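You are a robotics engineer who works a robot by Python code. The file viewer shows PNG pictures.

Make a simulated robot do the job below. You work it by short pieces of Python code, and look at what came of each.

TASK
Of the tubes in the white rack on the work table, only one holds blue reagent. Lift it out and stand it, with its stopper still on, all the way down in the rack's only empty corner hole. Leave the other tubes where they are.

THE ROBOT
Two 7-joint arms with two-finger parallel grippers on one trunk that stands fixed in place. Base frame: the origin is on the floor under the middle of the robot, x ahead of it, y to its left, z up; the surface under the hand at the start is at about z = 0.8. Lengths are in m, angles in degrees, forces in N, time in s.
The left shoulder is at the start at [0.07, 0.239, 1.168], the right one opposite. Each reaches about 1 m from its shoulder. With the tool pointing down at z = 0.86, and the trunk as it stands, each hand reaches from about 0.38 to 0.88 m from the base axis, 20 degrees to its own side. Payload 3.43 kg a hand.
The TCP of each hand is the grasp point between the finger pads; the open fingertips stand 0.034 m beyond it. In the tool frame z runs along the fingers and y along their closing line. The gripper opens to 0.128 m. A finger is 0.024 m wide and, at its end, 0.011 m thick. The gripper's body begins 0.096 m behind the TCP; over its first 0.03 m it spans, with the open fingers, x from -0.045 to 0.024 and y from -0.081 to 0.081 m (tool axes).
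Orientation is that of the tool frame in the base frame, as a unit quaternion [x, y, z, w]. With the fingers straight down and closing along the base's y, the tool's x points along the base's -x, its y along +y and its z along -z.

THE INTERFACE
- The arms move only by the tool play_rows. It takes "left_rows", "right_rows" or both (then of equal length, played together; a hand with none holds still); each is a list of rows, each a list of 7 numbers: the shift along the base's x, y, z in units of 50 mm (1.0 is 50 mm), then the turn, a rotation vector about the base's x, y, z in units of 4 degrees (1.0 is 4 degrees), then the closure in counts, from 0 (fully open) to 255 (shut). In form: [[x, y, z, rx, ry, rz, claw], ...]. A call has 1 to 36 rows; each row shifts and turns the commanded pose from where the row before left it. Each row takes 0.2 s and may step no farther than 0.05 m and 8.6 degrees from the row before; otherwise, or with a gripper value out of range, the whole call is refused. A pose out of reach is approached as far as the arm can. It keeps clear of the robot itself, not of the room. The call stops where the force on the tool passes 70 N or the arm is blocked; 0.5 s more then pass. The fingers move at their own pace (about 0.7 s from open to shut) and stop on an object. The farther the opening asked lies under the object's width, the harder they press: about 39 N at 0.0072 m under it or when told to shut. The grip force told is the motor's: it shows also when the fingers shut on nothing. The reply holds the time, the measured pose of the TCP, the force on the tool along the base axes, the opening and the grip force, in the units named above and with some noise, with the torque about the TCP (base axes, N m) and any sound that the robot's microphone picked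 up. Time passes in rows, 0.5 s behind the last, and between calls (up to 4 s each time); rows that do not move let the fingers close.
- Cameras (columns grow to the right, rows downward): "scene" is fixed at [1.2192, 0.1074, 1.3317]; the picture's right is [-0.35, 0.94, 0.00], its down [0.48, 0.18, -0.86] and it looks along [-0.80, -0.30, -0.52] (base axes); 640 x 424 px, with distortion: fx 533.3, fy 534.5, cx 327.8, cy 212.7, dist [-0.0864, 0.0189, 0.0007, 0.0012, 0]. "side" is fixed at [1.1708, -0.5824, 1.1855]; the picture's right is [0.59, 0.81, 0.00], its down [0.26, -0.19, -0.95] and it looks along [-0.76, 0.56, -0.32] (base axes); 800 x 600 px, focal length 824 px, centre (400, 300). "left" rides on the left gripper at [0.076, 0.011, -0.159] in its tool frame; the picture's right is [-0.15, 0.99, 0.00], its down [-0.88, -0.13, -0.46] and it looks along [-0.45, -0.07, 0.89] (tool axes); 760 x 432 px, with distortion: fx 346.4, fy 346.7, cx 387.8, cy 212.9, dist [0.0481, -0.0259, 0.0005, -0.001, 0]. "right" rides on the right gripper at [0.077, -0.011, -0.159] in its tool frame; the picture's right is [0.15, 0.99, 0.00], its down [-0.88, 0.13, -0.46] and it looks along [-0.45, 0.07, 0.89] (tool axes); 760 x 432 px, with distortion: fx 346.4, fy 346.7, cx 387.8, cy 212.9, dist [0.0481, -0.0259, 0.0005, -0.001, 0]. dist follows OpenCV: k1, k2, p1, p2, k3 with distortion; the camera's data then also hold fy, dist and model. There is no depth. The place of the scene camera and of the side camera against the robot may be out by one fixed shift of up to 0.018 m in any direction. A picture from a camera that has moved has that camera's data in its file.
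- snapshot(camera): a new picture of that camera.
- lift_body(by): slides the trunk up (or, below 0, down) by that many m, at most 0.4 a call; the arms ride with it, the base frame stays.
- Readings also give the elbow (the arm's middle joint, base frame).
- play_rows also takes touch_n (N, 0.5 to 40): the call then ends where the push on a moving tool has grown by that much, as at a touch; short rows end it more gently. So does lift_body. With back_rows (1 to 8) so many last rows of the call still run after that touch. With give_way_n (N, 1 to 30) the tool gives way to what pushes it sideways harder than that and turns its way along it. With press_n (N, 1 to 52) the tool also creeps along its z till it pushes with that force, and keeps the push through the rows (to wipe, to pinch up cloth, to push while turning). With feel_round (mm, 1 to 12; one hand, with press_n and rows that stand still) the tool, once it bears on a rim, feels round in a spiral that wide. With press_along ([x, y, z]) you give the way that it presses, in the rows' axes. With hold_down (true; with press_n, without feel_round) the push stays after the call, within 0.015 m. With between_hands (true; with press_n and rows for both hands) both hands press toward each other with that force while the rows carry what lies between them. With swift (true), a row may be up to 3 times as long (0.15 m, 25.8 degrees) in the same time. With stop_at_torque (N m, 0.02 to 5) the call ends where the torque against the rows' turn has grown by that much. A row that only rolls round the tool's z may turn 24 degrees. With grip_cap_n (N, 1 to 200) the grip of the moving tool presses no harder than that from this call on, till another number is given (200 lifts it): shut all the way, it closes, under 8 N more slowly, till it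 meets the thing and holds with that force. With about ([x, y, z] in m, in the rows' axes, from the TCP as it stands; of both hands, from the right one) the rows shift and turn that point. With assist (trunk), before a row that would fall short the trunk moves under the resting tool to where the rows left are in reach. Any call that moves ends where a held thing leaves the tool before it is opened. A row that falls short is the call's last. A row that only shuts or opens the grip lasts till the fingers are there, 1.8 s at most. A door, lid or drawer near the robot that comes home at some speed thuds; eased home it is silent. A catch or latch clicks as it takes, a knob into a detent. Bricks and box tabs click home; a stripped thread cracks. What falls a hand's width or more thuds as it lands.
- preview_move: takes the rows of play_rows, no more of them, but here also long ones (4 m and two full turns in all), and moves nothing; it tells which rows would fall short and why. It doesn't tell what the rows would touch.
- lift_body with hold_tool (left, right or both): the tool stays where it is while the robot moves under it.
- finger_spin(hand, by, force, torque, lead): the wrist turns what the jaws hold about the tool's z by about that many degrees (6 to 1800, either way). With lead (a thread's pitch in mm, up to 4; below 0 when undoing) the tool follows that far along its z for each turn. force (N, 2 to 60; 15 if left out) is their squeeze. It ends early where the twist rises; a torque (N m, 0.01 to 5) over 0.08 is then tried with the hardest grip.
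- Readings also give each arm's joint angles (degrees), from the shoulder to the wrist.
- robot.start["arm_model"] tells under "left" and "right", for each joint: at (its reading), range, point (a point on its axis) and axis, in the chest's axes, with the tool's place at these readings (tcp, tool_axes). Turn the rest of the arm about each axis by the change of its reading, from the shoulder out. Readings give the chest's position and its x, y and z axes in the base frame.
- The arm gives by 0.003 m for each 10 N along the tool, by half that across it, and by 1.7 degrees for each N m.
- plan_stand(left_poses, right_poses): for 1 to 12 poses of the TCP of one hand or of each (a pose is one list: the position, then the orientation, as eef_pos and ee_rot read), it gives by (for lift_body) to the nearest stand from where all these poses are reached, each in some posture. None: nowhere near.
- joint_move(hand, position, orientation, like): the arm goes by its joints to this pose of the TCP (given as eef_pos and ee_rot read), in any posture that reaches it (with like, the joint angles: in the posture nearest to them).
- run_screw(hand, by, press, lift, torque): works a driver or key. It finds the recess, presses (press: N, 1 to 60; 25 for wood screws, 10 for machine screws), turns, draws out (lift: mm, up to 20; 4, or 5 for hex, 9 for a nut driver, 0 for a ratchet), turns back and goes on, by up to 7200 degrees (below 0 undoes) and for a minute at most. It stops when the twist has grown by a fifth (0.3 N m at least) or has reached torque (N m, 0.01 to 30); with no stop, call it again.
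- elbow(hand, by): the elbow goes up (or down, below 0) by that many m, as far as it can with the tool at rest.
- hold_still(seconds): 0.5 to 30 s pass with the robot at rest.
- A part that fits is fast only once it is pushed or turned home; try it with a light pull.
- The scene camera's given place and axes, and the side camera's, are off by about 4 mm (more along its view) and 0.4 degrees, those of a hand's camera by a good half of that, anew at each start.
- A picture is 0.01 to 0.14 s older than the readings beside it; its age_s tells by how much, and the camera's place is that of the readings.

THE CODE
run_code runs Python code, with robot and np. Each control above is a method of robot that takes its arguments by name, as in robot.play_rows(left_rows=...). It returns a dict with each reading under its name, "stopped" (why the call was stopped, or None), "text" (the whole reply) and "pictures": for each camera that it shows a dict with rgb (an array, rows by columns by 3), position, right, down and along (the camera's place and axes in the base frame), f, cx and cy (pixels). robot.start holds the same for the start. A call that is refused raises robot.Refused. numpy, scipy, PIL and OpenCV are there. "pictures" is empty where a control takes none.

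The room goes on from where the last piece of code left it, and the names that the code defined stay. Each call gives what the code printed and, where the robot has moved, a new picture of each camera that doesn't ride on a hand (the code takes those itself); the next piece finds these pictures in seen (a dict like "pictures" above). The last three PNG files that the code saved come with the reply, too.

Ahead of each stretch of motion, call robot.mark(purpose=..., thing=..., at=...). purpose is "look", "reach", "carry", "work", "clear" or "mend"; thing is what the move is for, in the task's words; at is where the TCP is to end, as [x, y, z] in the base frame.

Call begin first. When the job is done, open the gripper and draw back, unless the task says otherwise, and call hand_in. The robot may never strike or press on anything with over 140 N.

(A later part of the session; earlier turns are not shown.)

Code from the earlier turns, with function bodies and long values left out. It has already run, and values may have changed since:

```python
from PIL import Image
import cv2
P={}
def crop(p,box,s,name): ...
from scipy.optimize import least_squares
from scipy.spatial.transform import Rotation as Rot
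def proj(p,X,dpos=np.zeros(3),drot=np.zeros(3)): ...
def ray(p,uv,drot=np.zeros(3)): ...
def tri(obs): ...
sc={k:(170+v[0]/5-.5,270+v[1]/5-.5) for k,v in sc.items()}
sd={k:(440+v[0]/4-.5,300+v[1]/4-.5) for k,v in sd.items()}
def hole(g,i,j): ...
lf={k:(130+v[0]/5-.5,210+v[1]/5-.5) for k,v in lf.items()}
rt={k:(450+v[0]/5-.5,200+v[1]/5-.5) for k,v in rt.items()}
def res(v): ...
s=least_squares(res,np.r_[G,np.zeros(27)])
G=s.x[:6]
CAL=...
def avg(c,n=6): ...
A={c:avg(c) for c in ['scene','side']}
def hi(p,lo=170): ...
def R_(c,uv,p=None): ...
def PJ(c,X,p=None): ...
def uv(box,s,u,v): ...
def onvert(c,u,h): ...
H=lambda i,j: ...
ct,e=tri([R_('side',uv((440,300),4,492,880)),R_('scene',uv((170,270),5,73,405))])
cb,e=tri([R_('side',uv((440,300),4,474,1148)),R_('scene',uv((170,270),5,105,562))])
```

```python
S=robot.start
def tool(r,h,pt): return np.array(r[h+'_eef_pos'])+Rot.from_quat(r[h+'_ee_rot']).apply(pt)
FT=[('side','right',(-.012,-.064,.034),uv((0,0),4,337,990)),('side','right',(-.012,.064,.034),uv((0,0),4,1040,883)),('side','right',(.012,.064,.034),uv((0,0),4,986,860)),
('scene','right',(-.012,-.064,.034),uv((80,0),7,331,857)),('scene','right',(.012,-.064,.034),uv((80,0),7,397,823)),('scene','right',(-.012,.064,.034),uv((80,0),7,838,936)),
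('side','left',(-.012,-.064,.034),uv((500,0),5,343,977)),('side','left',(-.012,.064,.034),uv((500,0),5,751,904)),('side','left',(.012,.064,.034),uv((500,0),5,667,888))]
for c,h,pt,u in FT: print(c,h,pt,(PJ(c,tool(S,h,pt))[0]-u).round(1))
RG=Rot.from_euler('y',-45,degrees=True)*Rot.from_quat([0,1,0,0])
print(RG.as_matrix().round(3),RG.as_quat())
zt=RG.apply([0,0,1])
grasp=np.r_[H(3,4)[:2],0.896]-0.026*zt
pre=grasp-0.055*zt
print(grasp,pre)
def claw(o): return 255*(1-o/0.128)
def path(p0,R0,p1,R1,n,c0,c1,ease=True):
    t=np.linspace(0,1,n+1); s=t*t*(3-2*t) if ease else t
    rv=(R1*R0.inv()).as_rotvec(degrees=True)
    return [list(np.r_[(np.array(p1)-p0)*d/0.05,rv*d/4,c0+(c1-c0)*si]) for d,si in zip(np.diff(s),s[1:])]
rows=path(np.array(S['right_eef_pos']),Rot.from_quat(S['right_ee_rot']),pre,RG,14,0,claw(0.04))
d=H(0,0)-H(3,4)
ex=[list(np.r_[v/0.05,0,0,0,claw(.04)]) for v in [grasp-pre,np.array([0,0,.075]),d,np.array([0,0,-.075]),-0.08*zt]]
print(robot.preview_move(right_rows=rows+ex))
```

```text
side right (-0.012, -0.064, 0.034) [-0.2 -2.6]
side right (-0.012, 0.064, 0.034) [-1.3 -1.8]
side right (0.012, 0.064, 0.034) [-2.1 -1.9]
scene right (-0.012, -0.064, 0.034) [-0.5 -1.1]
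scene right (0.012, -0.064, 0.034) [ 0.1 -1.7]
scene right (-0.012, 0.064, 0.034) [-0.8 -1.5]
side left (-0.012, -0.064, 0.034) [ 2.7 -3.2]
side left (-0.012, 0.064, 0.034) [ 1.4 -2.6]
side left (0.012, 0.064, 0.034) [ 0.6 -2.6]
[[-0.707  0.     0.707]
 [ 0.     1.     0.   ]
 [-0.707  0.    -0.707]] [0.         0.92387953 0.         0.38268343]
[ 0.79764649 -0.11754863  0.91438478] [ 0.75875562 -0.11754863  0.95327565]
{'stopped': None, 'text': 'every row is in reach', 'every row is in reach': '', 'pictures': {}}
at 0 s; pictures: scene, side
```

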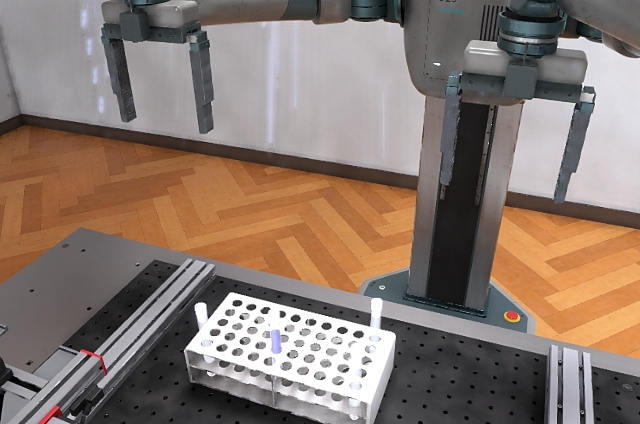

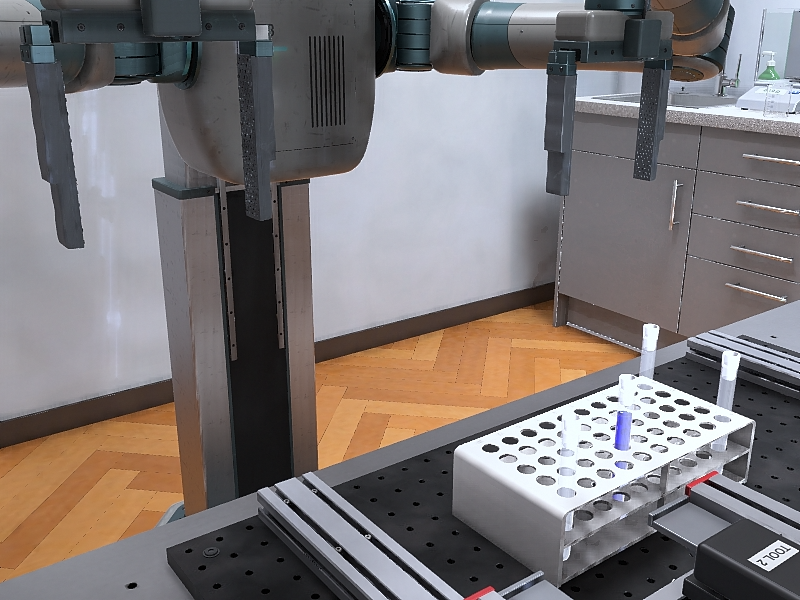

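```python
robot.mark(purpose='reach',thing='tube with blue reagent',at=[float(v) for v in grasp])
r1=robot.play_rows(right_rows=rows)
print(r1['text'])
B={c:avg(c,4) for c in ['scene','side','right','left']}
crop(B['right'],(0,0,760,432),2,'a.png')
crop(B['side'],(480,280,720,520),5,'b.png')
crop(B['scene'],(200,230,380,380),7,'c.png')
```

```text
time: 4.0
left_eef_pos: [0.596, 0.1015, 1.0512]
left_ee_rot: [0.0, 1.0, 0.001, -0.001]
left_force: [-0.5, 0.3, 0.3]
left_moment: [-0.01, 0.03, -0.02]
left_opening: 0.1281
left_gripper_force: 0.1
left_joint angles: [88.1, 25.0, -67.9, 98.7, 91.4, -111.3, 73.6]
left_elbow: [0.4736, 0.3922, 1.1666]
right_eef_pos: [0.7575, -0.1168, 0.9551]
right_ee_rot: [0.001, 0.923, 0.001, 0.384]
right_force: [-0.2, 0.5, 0.3]
right_moment: [-0.05, 0.0, 0.03]
right_opening: 0.0407
right_gripper_force: 0.0
right_joint angles: [79.5, 30.1, -82.3, 103.0, -141.6, 80.3, -105.8]
right_elbow: [0.4511, -0.4246, 1.1022]
right joints allow a turn about the tool's z of: [310.0, -110.0]
trunk travel left (down, up): [-0.648, 0.292]
chest position: [0.0055, 0.0, 1.1693]
chest axes: [[1.0, 0.0, -0.0048], [0.0, 1.0, 0.0001], [0.0048, -0.0001, 1.0]]
at 4 s; pictures: scene, side, a.png, b.png, c.png
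```

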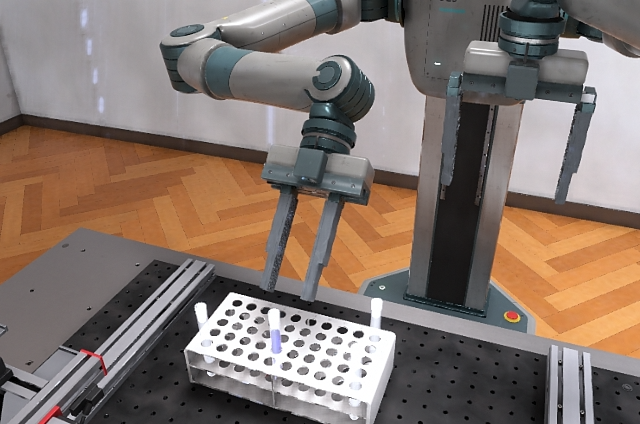

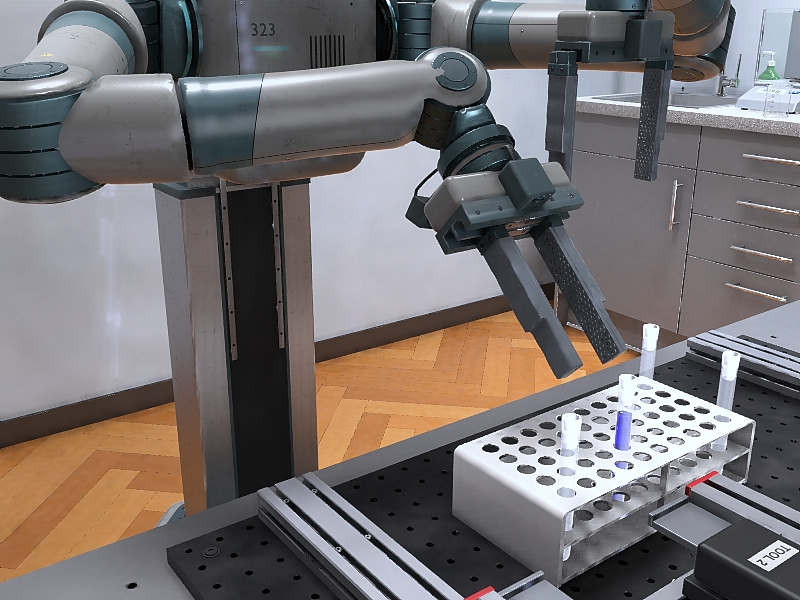

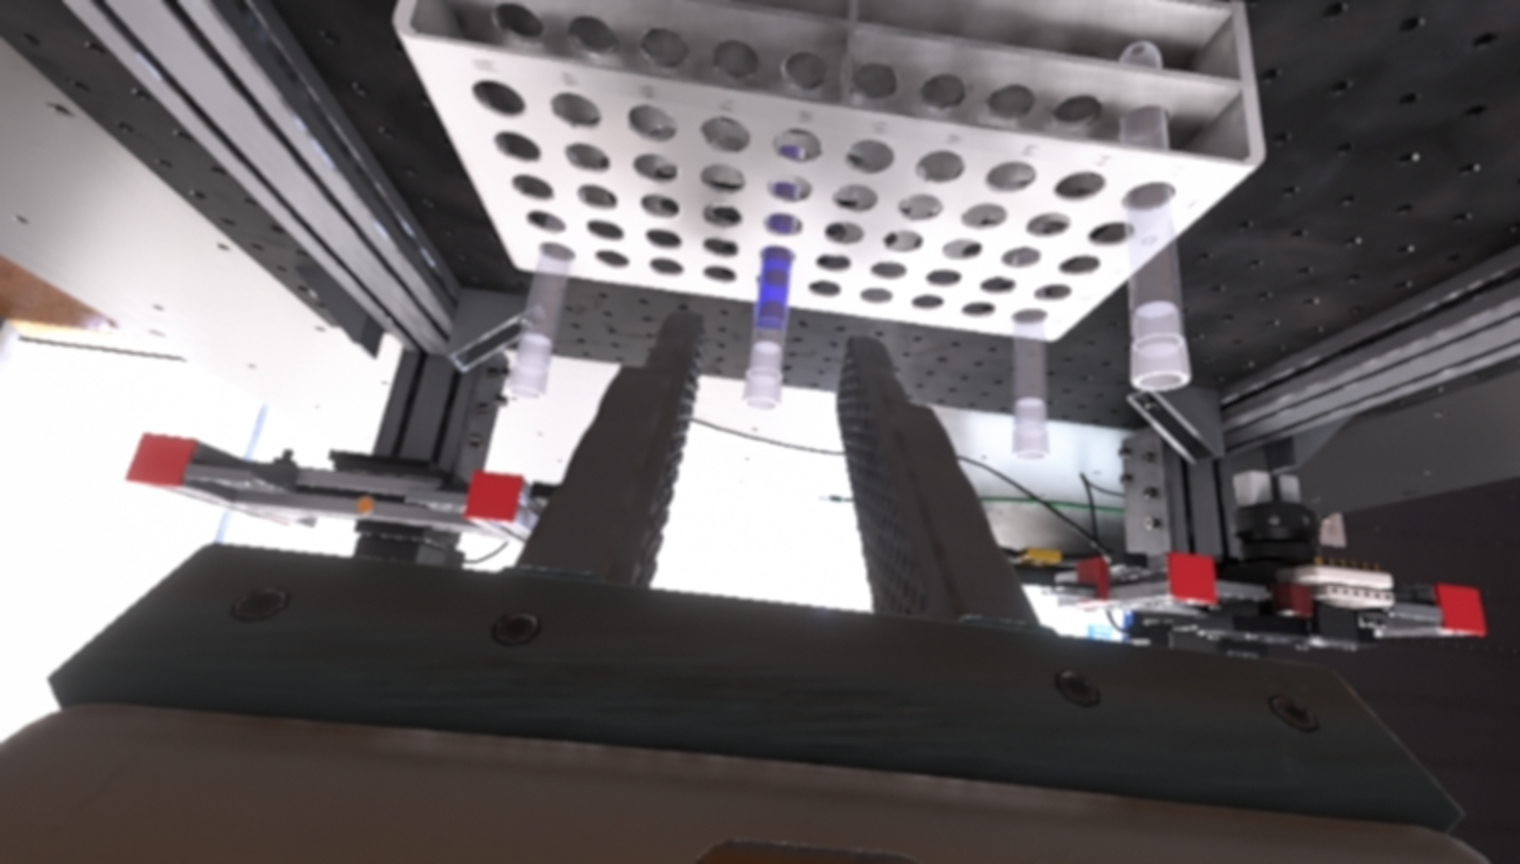

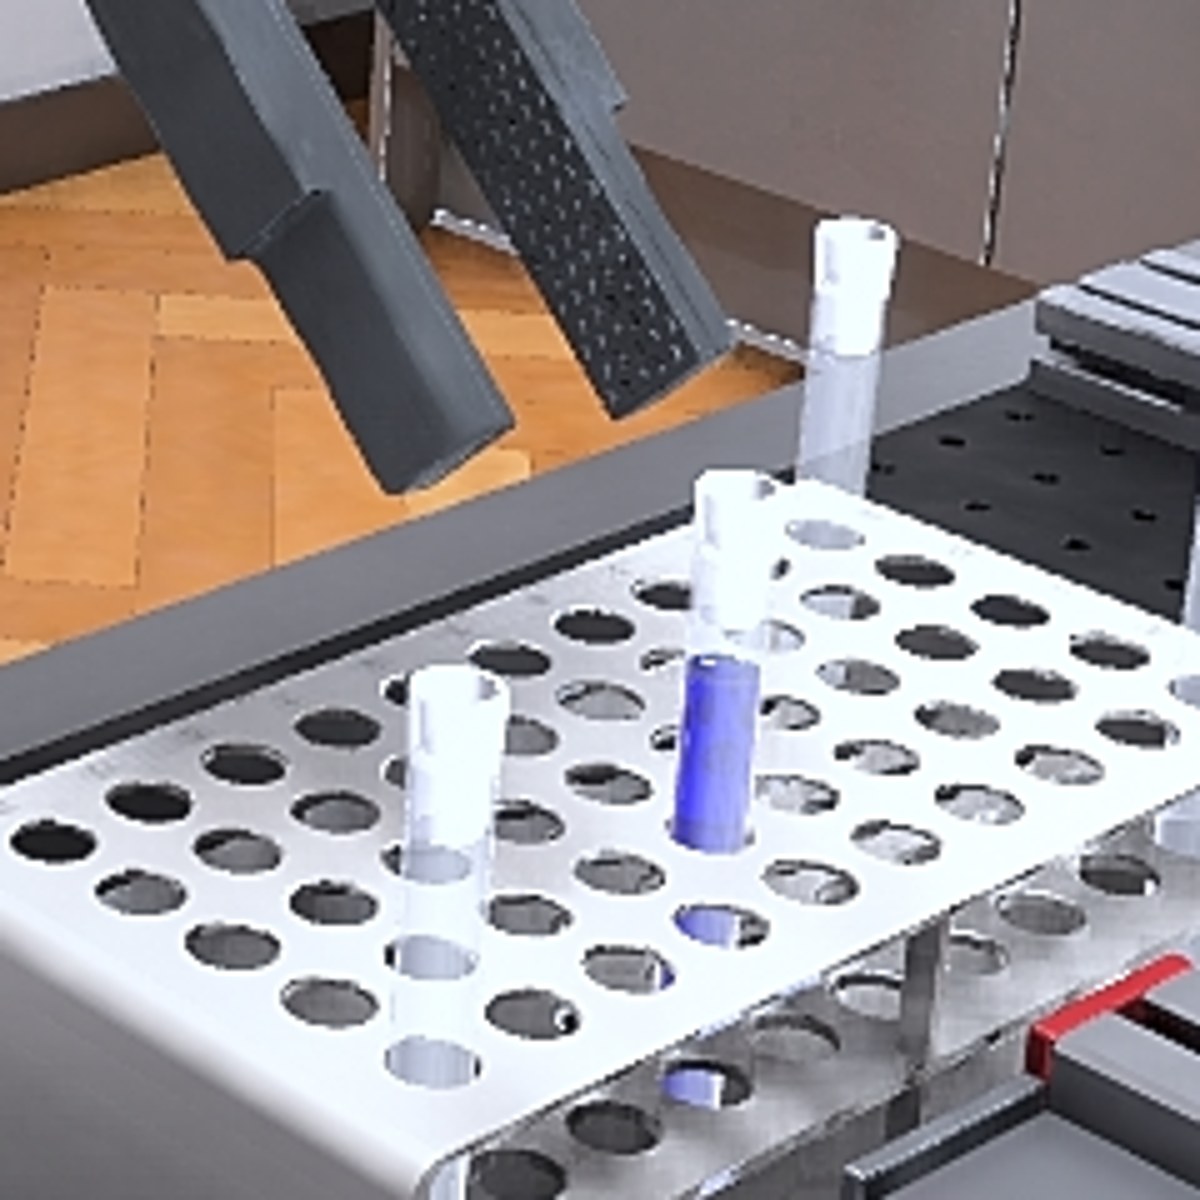

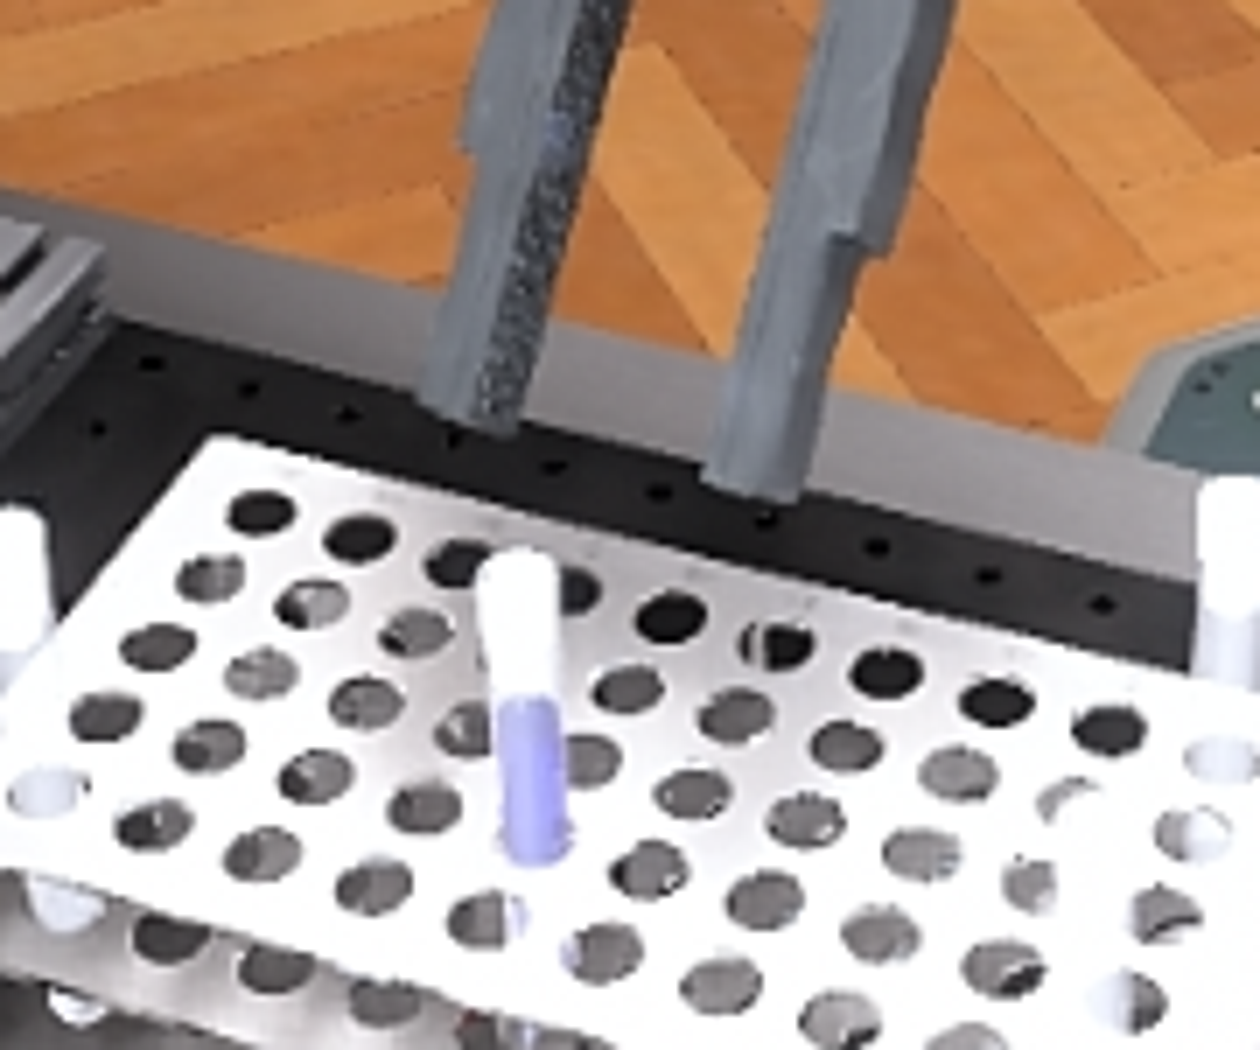

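```python
r2_={(0,0):(498,98),(0,1):(575,109),(0,2):(651,122),(0,3):(725,134),(0,4):(797,145),(0,5):(869,156),(0,6):(940,166),(0,7):(1010,176),(0,8):(1080,185),(0,9):(1150,195),
(1,0):(517,146),(1,1):(587,157),(1,2):(656,167),(1,3):(723,178),(1,4):(789,188),(1,5):(854,198),(1,6):(920,207),(1,7):(984,216),(1,8):(1048,224),
(2,0):(533,186),(2,1):(597,196),(2,2):(660,205),(2,3):(722,214),(2,4):(783,223),(2,5):(843,232),(2,6):(903,241),(2,7):(962,249),(2,8):(1020,257),(2,9):(1079,264),
(3,0):(546,221),(3,1):(605,229),(3,2):(664,238),(3,3):(721,246),(3,5):(833,262),(3,6):(888,270),(3,7):(944,277),(3,8):(998,285),(3,9):(1052,292),
(4,0):(557,252),(4,1):(612,259),(4,2):(666,266),(4,3):(720,274),(4,5):(824,289),(4,6):(876,295),(4,7):(927,302),(4,8):(978,309),(4,9):(1029,316)}
r2_={k:uv((0,0),2,*v) for k,v in r2_.items()}
o=0.0407/2
FT2=[('side',(-.012,-o,.034),uv((480,280),5,515,424)),('side',(.012,o,.034),uv((480,280),5,616,419)),('side',(-.012,o,.034),uv((480,280),5,700,368)),
('scene',(-.012,o,.034),uv((200,230),7,702,482)),('scene',(-.012,-o,.034),uv((200,230),7,468,421)),('scene',(.012,-o,.034),uv((200,230),7,514,436))]
Rr0=Rot.from_quat(S['right_ee_rot']);Rr1=Rot.from_quat(r1['right_ee_rot'])
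def res(v):
    g=v[:6];r=[];sh=v[30:33]
    cal={'scene':(v[6:9]+sh,v[9:12]),'side':(v[12:15]+sh,v[15:18]),'left':(v[18:21],v[21:24])}
    views=[(P['scene'],sc,cal['scene']),(P['side'],sd,cal['side']),(P['left'],lf,cal['left']),
      (P['right'],rt,(Rr0.apply(v[24:27])+v[33:36],Rr0.apply(v[27:30])+v[36:39])),(B['right'],r2_,(Rr1.apply(v[24:27]),Rr1.apply(v[27:30])))]
    for p,d,c in views:
        X=np.array([hole(g,*k) for k in d]);r+=list(((proj(p,X,*c)-np.array(list(d.values())))/0.3).ravel())
    for n in range(4):
        o=v[6+6*n:12+6*n]
        r+=list(o[:3]/(0.003 if n<2 else 0.0015))+list(o[3:]/np.radians(0.25 if n<2 else 0.15))
    for c,h,pt,u in FT: r+=list((proj(P[c],tool(S,h,pt),*cal[c])[0]-u)/1.5)
    for c,pt,u in FT2: r+=list((proj(P[c],tool(r1,'right',pt),*cal[c])[0]-u)/0.8)
    return r+list(sh/0.01)+list(v[33:36]/0.001)+list(v[36:39]/0.002)
s2=least_squares(res,np.r_[s.x,np.zeros(6)])
v=s2.x
print(v[:6].round(4),v[6:30].reshape(4,6).round(4),v[30:].round(4),np.std(s2.fun))
print(np.sqrt(np.diag(np.linalg.inv(s2.jac.T@s2.jac)))[:6].round(4))
G=v[:6];CAL={'scene':(v[6:9]+v[30:33],v[9:12]),'side':(v[12:15]+v[30:33],v[15:18]),'left':(v[18:21],v[21:24]),'right':(Rr1.apply(v[24:27]),Rr1.apply(v[27:30]))}
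for c,pt,u in FT2: print(c,(PJ(c,tool(r1,'right',pt))[0]-u).round(1))
print(H(3,4),H(0,0))
def mark_img(p,c,pts,box,sx,name):
    im=cv2.resize(np.ascontiguousarray(p['rgb'][box[1]:box[3],box[0]:box[2]]),None,fx=sx,fy=sx,interpolation=cv2.INTER_CUBIC)
    for q in PJ(c,np.array(pts),p):
        cv2.circle(im,(int(round((q[0]+.5-box[0])*sx)),int(round((q[1]+.5-box[1])*sx))),3,(255,0,0),-1)
    Image.fromarray(im).save(name)
o=.0407/2
pts=[tool(r1,'right',(a,b,z)) for a in(-.012,.012) for b in (-o,o) for z in (.034,.02,0,-.02)]+[H(3,4)+[0,y,z] for z in (0,.028,.048,.0587) for y in (-.006,.006)]
mark_img(B['right'],'right',pts,(300,100,480,260),7,'a.png')
```

```text
[ 0.7577 -0.2009  0.8739  0.0081  0.0195  0.0209] [[ 0.0006 -0.0006  0.0009  0.0019  0.0017 -0.0015]
 [-0.0005 -0.0001 -0.0006 -0.0001 -0.002   0.0011]
 [-0.0001  0.0003  0.0016 -0.0019 -0.0013  0.0025]
 [-0.0016 -0.001  -0.0007 -0.0042 -0.0017 -0.0016]] [ 0.002  -0.0086  0.0035 -0.0007  0.0005 -0.      0.0023  0.0016 -0.0009] 0.6881726617066096
[0.0004 0.0004 0.0004 0.0013 0.     0.    ]
side [ 1.9 -0.9]
side [-1.4  0.8]
side [ 0.2 -1.9]
scene [-1.  -1.2]
scene [ 0.3 -0.4]
scene [0.8 0.1]
[ 0.81563292 -0.11691433  0.87389774] [ 0.75769703 -0.20090017  0.87389774]
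at 4 s; pictures: a.png
```

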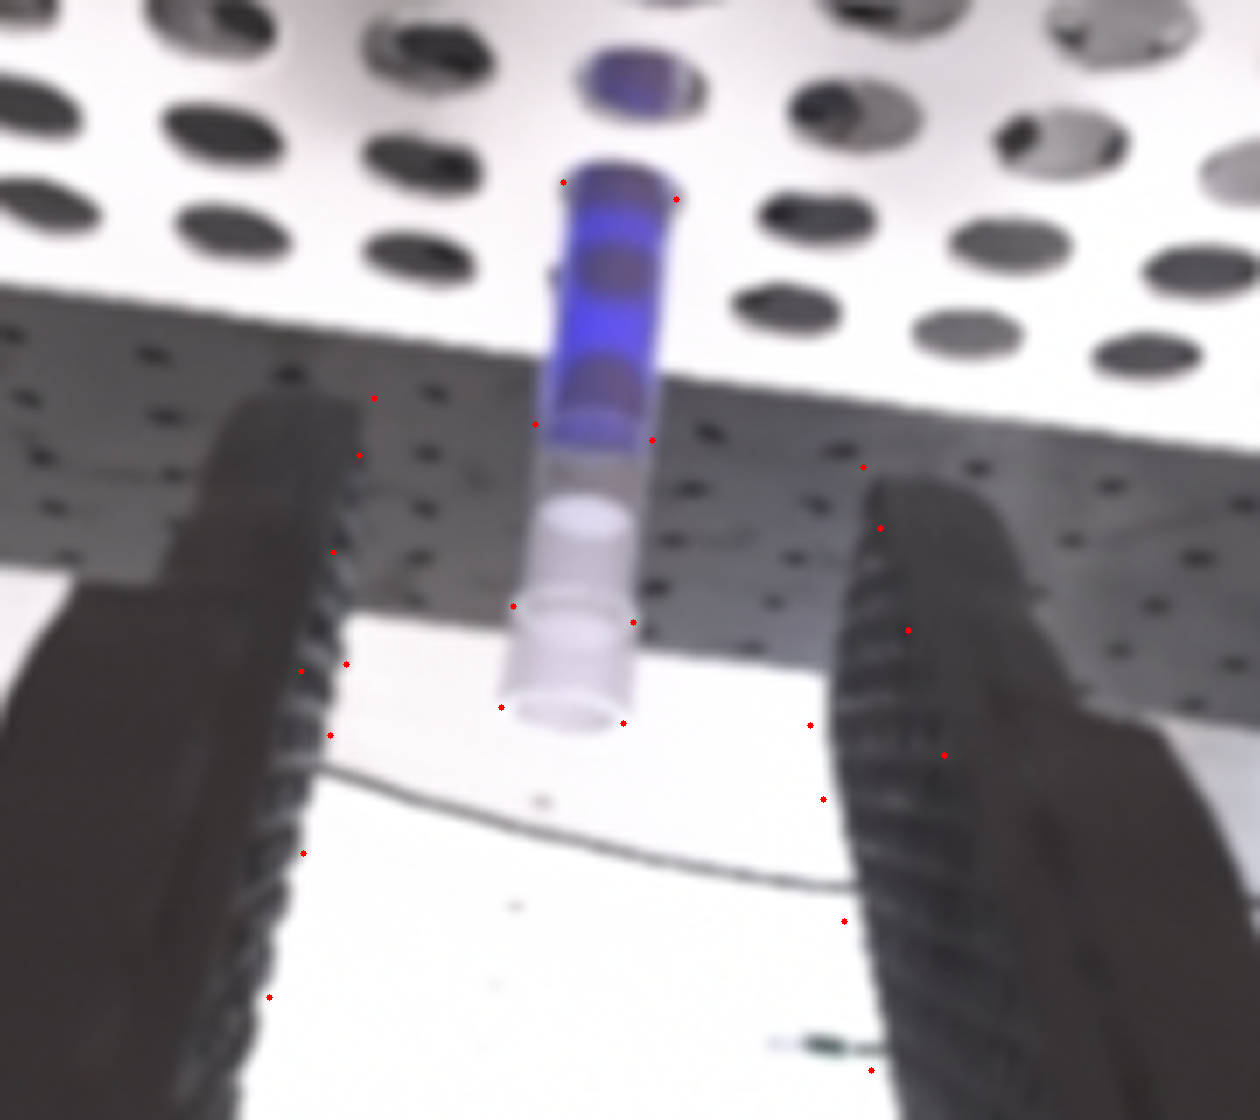

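```python
grasp=np.r_[H(3,4)[0],-0.1171,0.8985]-0.0255*zt
robot.mark(purpose='reach',thing='tube with blue reagent',at=[float(v) for v in grasp])
rows=path(np.array(r1['right_eef_pos']),RG,grasp,RG,6,claw(.04),claw(.024))
r2=robot.play_rows(right_rows=rows)
def show(r): print({k:r[k] for k in r if k in('stopped','time','right_eef_pos','right_ee_rot','right_force','right_moment','right_opening','right_gripper_force') or 'sound' in k or 'hear' in k})
show(r2);print(grasp)
C={c:avg(c,4) for c in ['scene','side','right']}
o=r2['right_opening']/2
pts=[tool(r2,'right',(a,b,z)) for a in(-.012,.012) for b in (-o,o) for z in (.034,.02,0)]+[H(3,4)+[0,y,z] for z in (0,.028,.048,.0587) for y in (-.006,.006)]
mark_img(C['right'],'right',pts,(300,110,480,280),6,'a.png')
crop(C['side'],(540,340,700,500),6,'b.png')
crop(C['scene'],(230,270,330,370),9,'c.png')
```

```text
{'stopped': None, 'time': 5.6, 'right_eef_pos': [0.7977, -0.1166, 0.9176], 'right_ee_rot': [0.0, 0.925, 0.002, 0.381], 'right_force': [1.0, 0.0, 0.0], 'right_moment': [0.0, 0.0, -0.02], 'right_opening': 0.0249, 'right_gripper_force': 0.1}
[ 0.79760169 -0.1171      0.91653122]
at 6 s; pictures: scene, side, a.png, b.png, c.png
```

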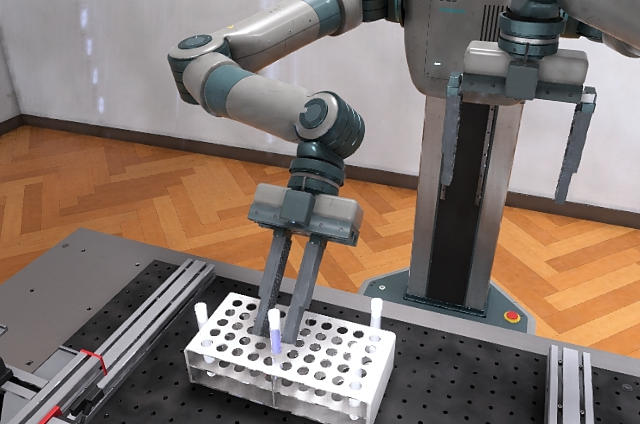

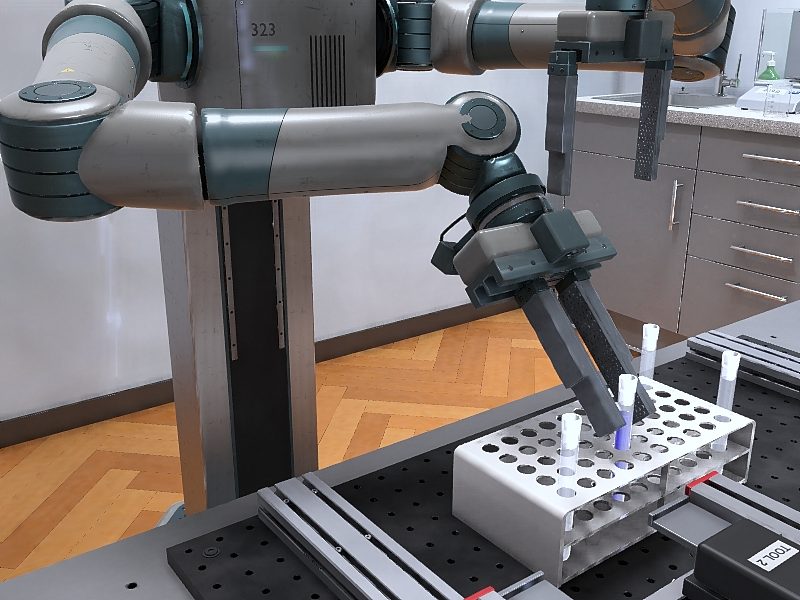

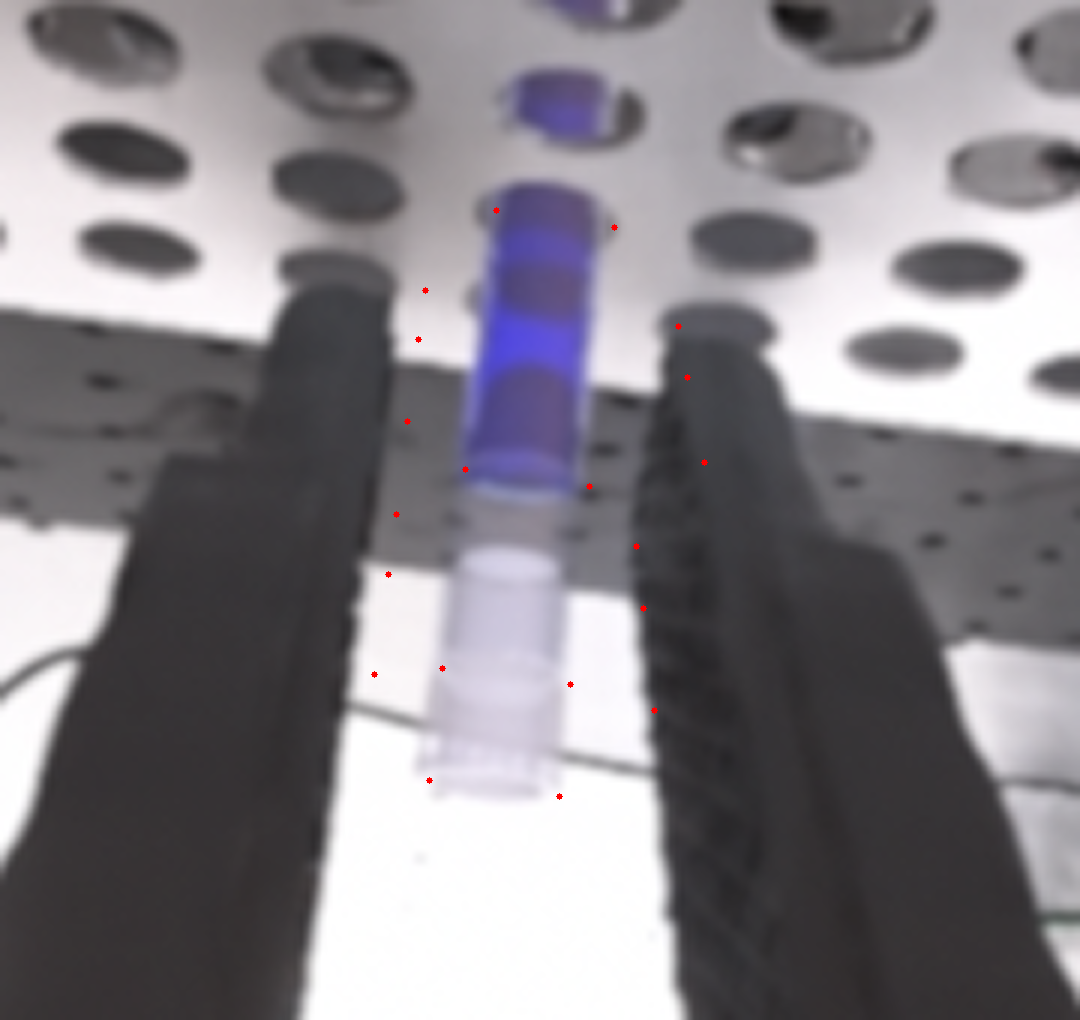

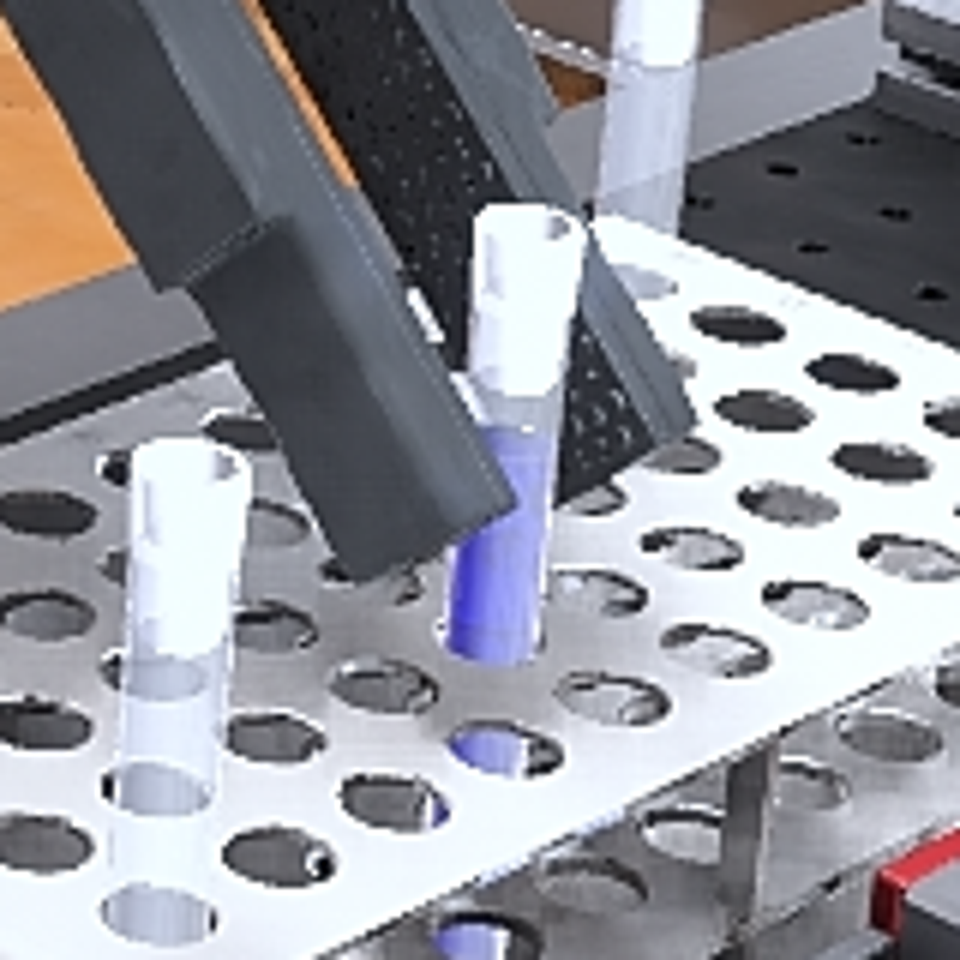

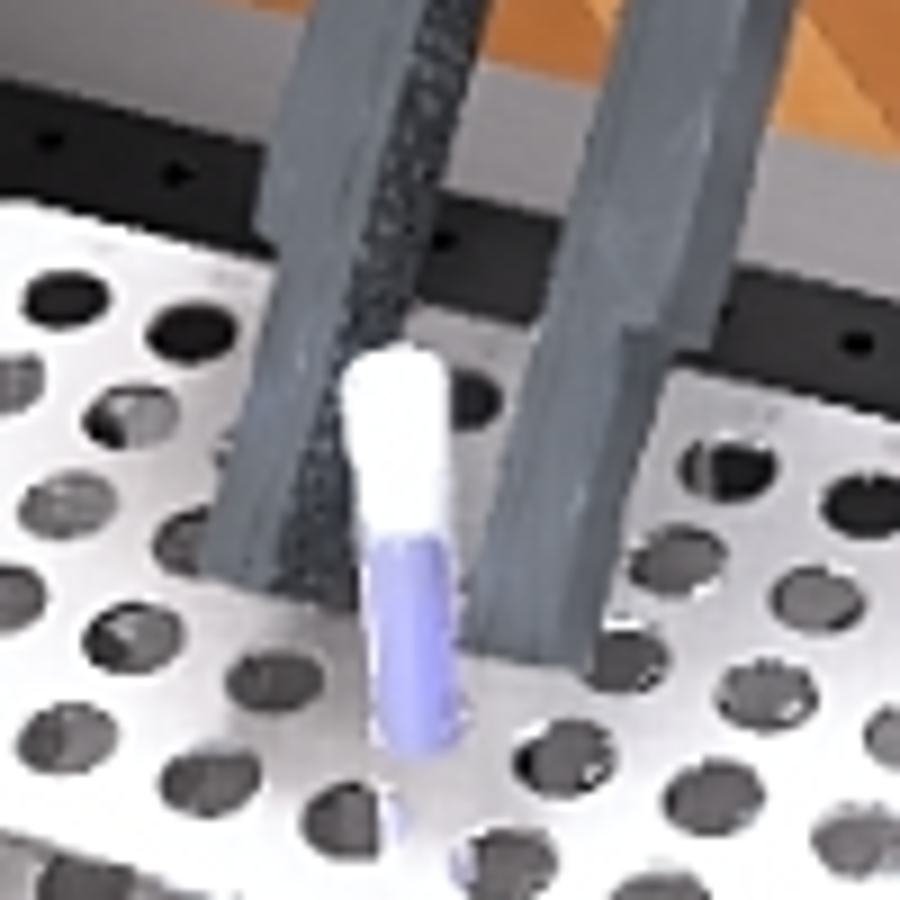

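```python
r3=robot.play_rows(right_rows=[[0,0.0008/0.05,-0.0008/0.05,0,0,0,255],[0,0,0,0,0,0,255],[0,0,0,0,0,0,255]],grip_cap_n=15)
show(r3)
D={c:avg(c,4) for c in ['scene','side','right']}
crop(D['right'],(300,110,480,280),6,'a.png')
crop(D['side'],(540,340,700,500),6,'b.png')
crop(D['scene'],(230,270,330,370),9,'c.png')
print(robot.snapshot(camera='side').keys(), robot.snapshot(camera='right')['text'])
```

```text
{'stopped': None, 'time': 6.7, 'right_eef_pos': [0.7975, -0.116, 0.9173], 'right_ee_rot': [0.001, 0.924, 0.002, 0.382], 'right_force': [-0.3, 1.2, 0.2], 'right_moment': [0.01, 0.01, 0.04], 'right_opening': 0.0116, 'right_gripper_force': 15.4}
dict_keys(['stopped', 'text', 'taken', 'pictures']) taken
at 7 s; pictures: scene, side, a.png, b.png, c.png
```

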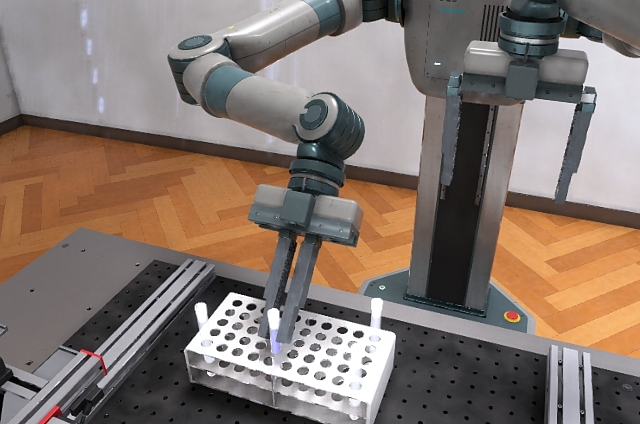

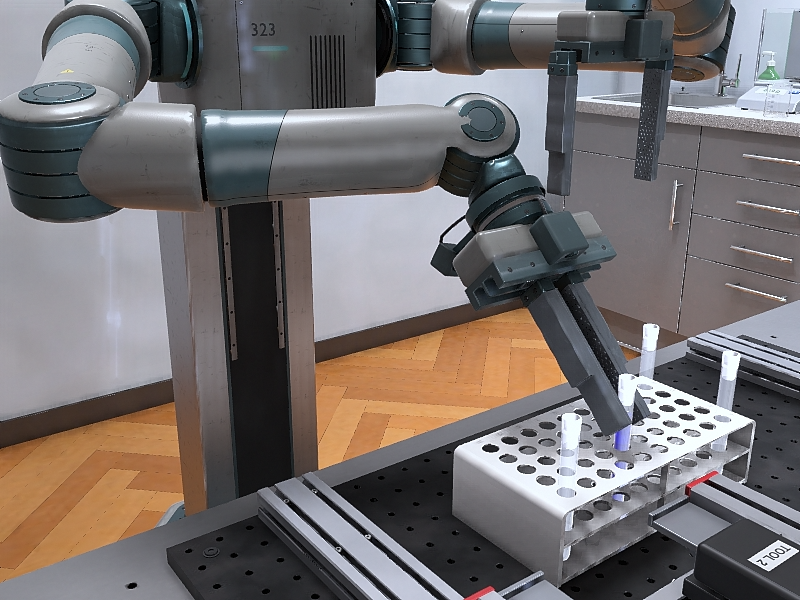

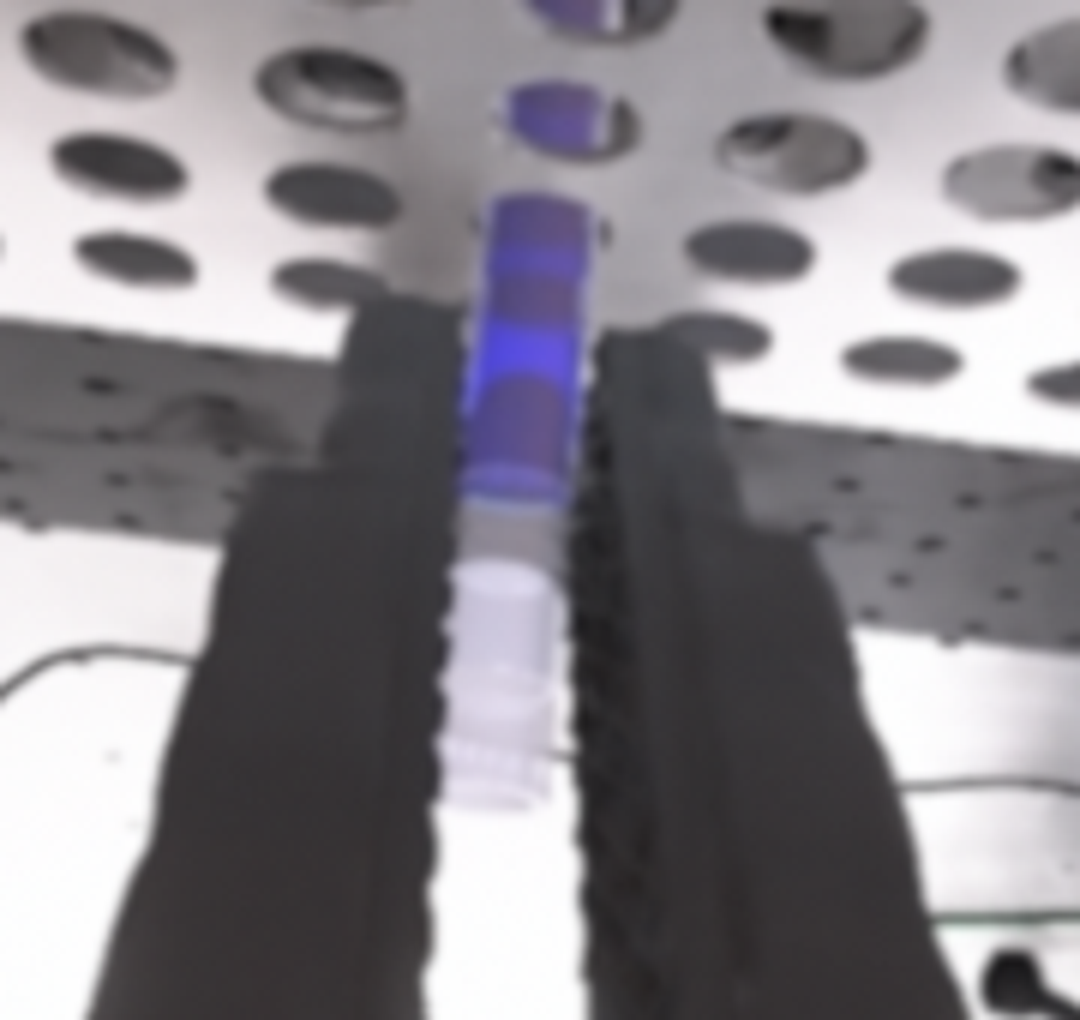

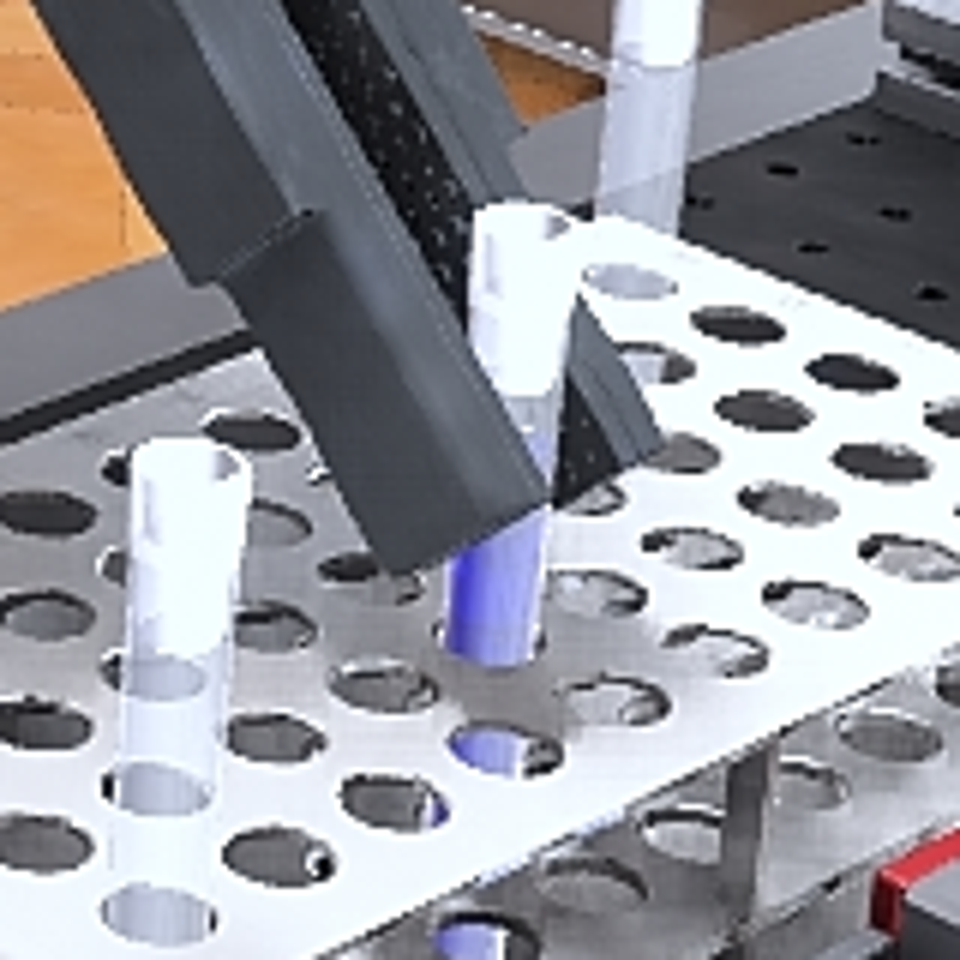

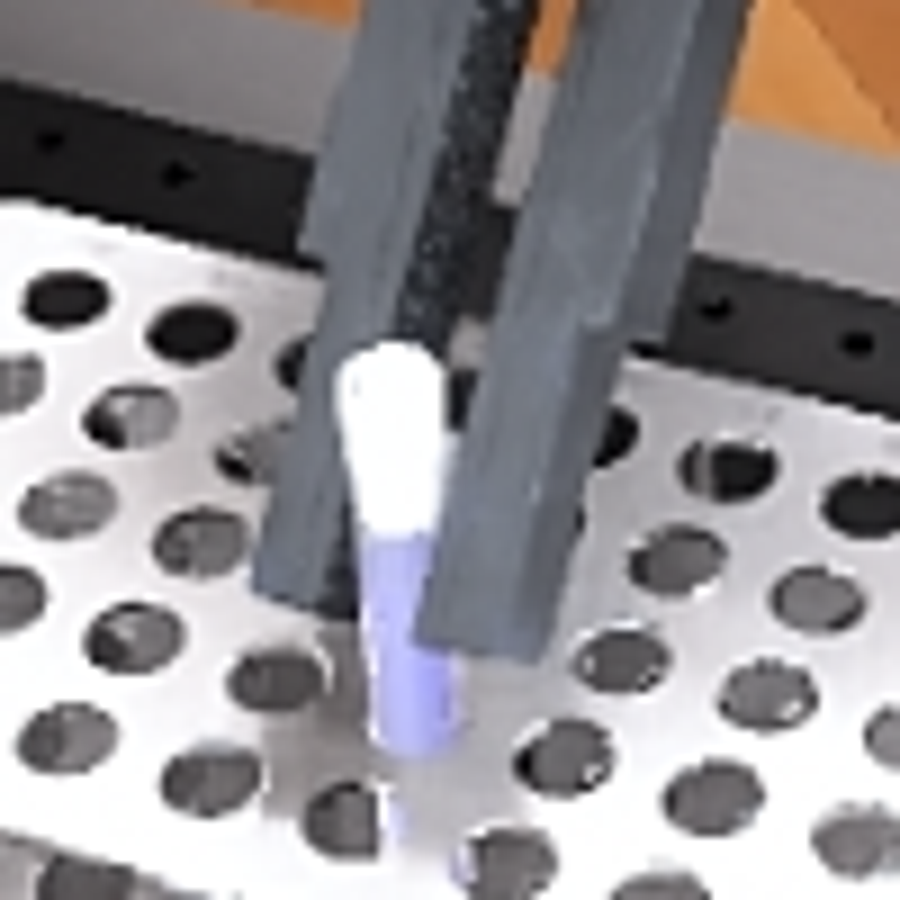

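```python
pg=np.array(r3['right_eef_pos']); d=H(0,0)-H(3,4); place=pg+d
robot.mark(purpose='carry',thing='tube with blue reagent',at=[float(v) for v in place])
r4=robot.play_rows(right_rows=path(pg,RG,pg+[0,0,0.076],RG,10,255,255))
show(r4)
E={c:avg(c,4) for c in ['scene','side','right']}
crop(E['right'],(240,0,520,280),4,'a.png')
crop(E['side'],(540,260,700,480),5,'b.png')
crop(E['scene'],(220,230,330,370),8,'c.png')
```

```text
{'stopped': None, 'time': 9.1, 'right_eef_pos': [0.7983, -0.1157, 0.9925], 'right_ee_rot': [0.001, 0.924, 0.002, 0.382], 'right_force': [-0.2, 0.4, 0.6], 'right_moment': [0.0, 0.01, -0.01], 'right_opening': 0.0115, 'right_gripper_force': 14.5}
at 9 s; pictures: scene, side, a.png, b.png, c.png
```

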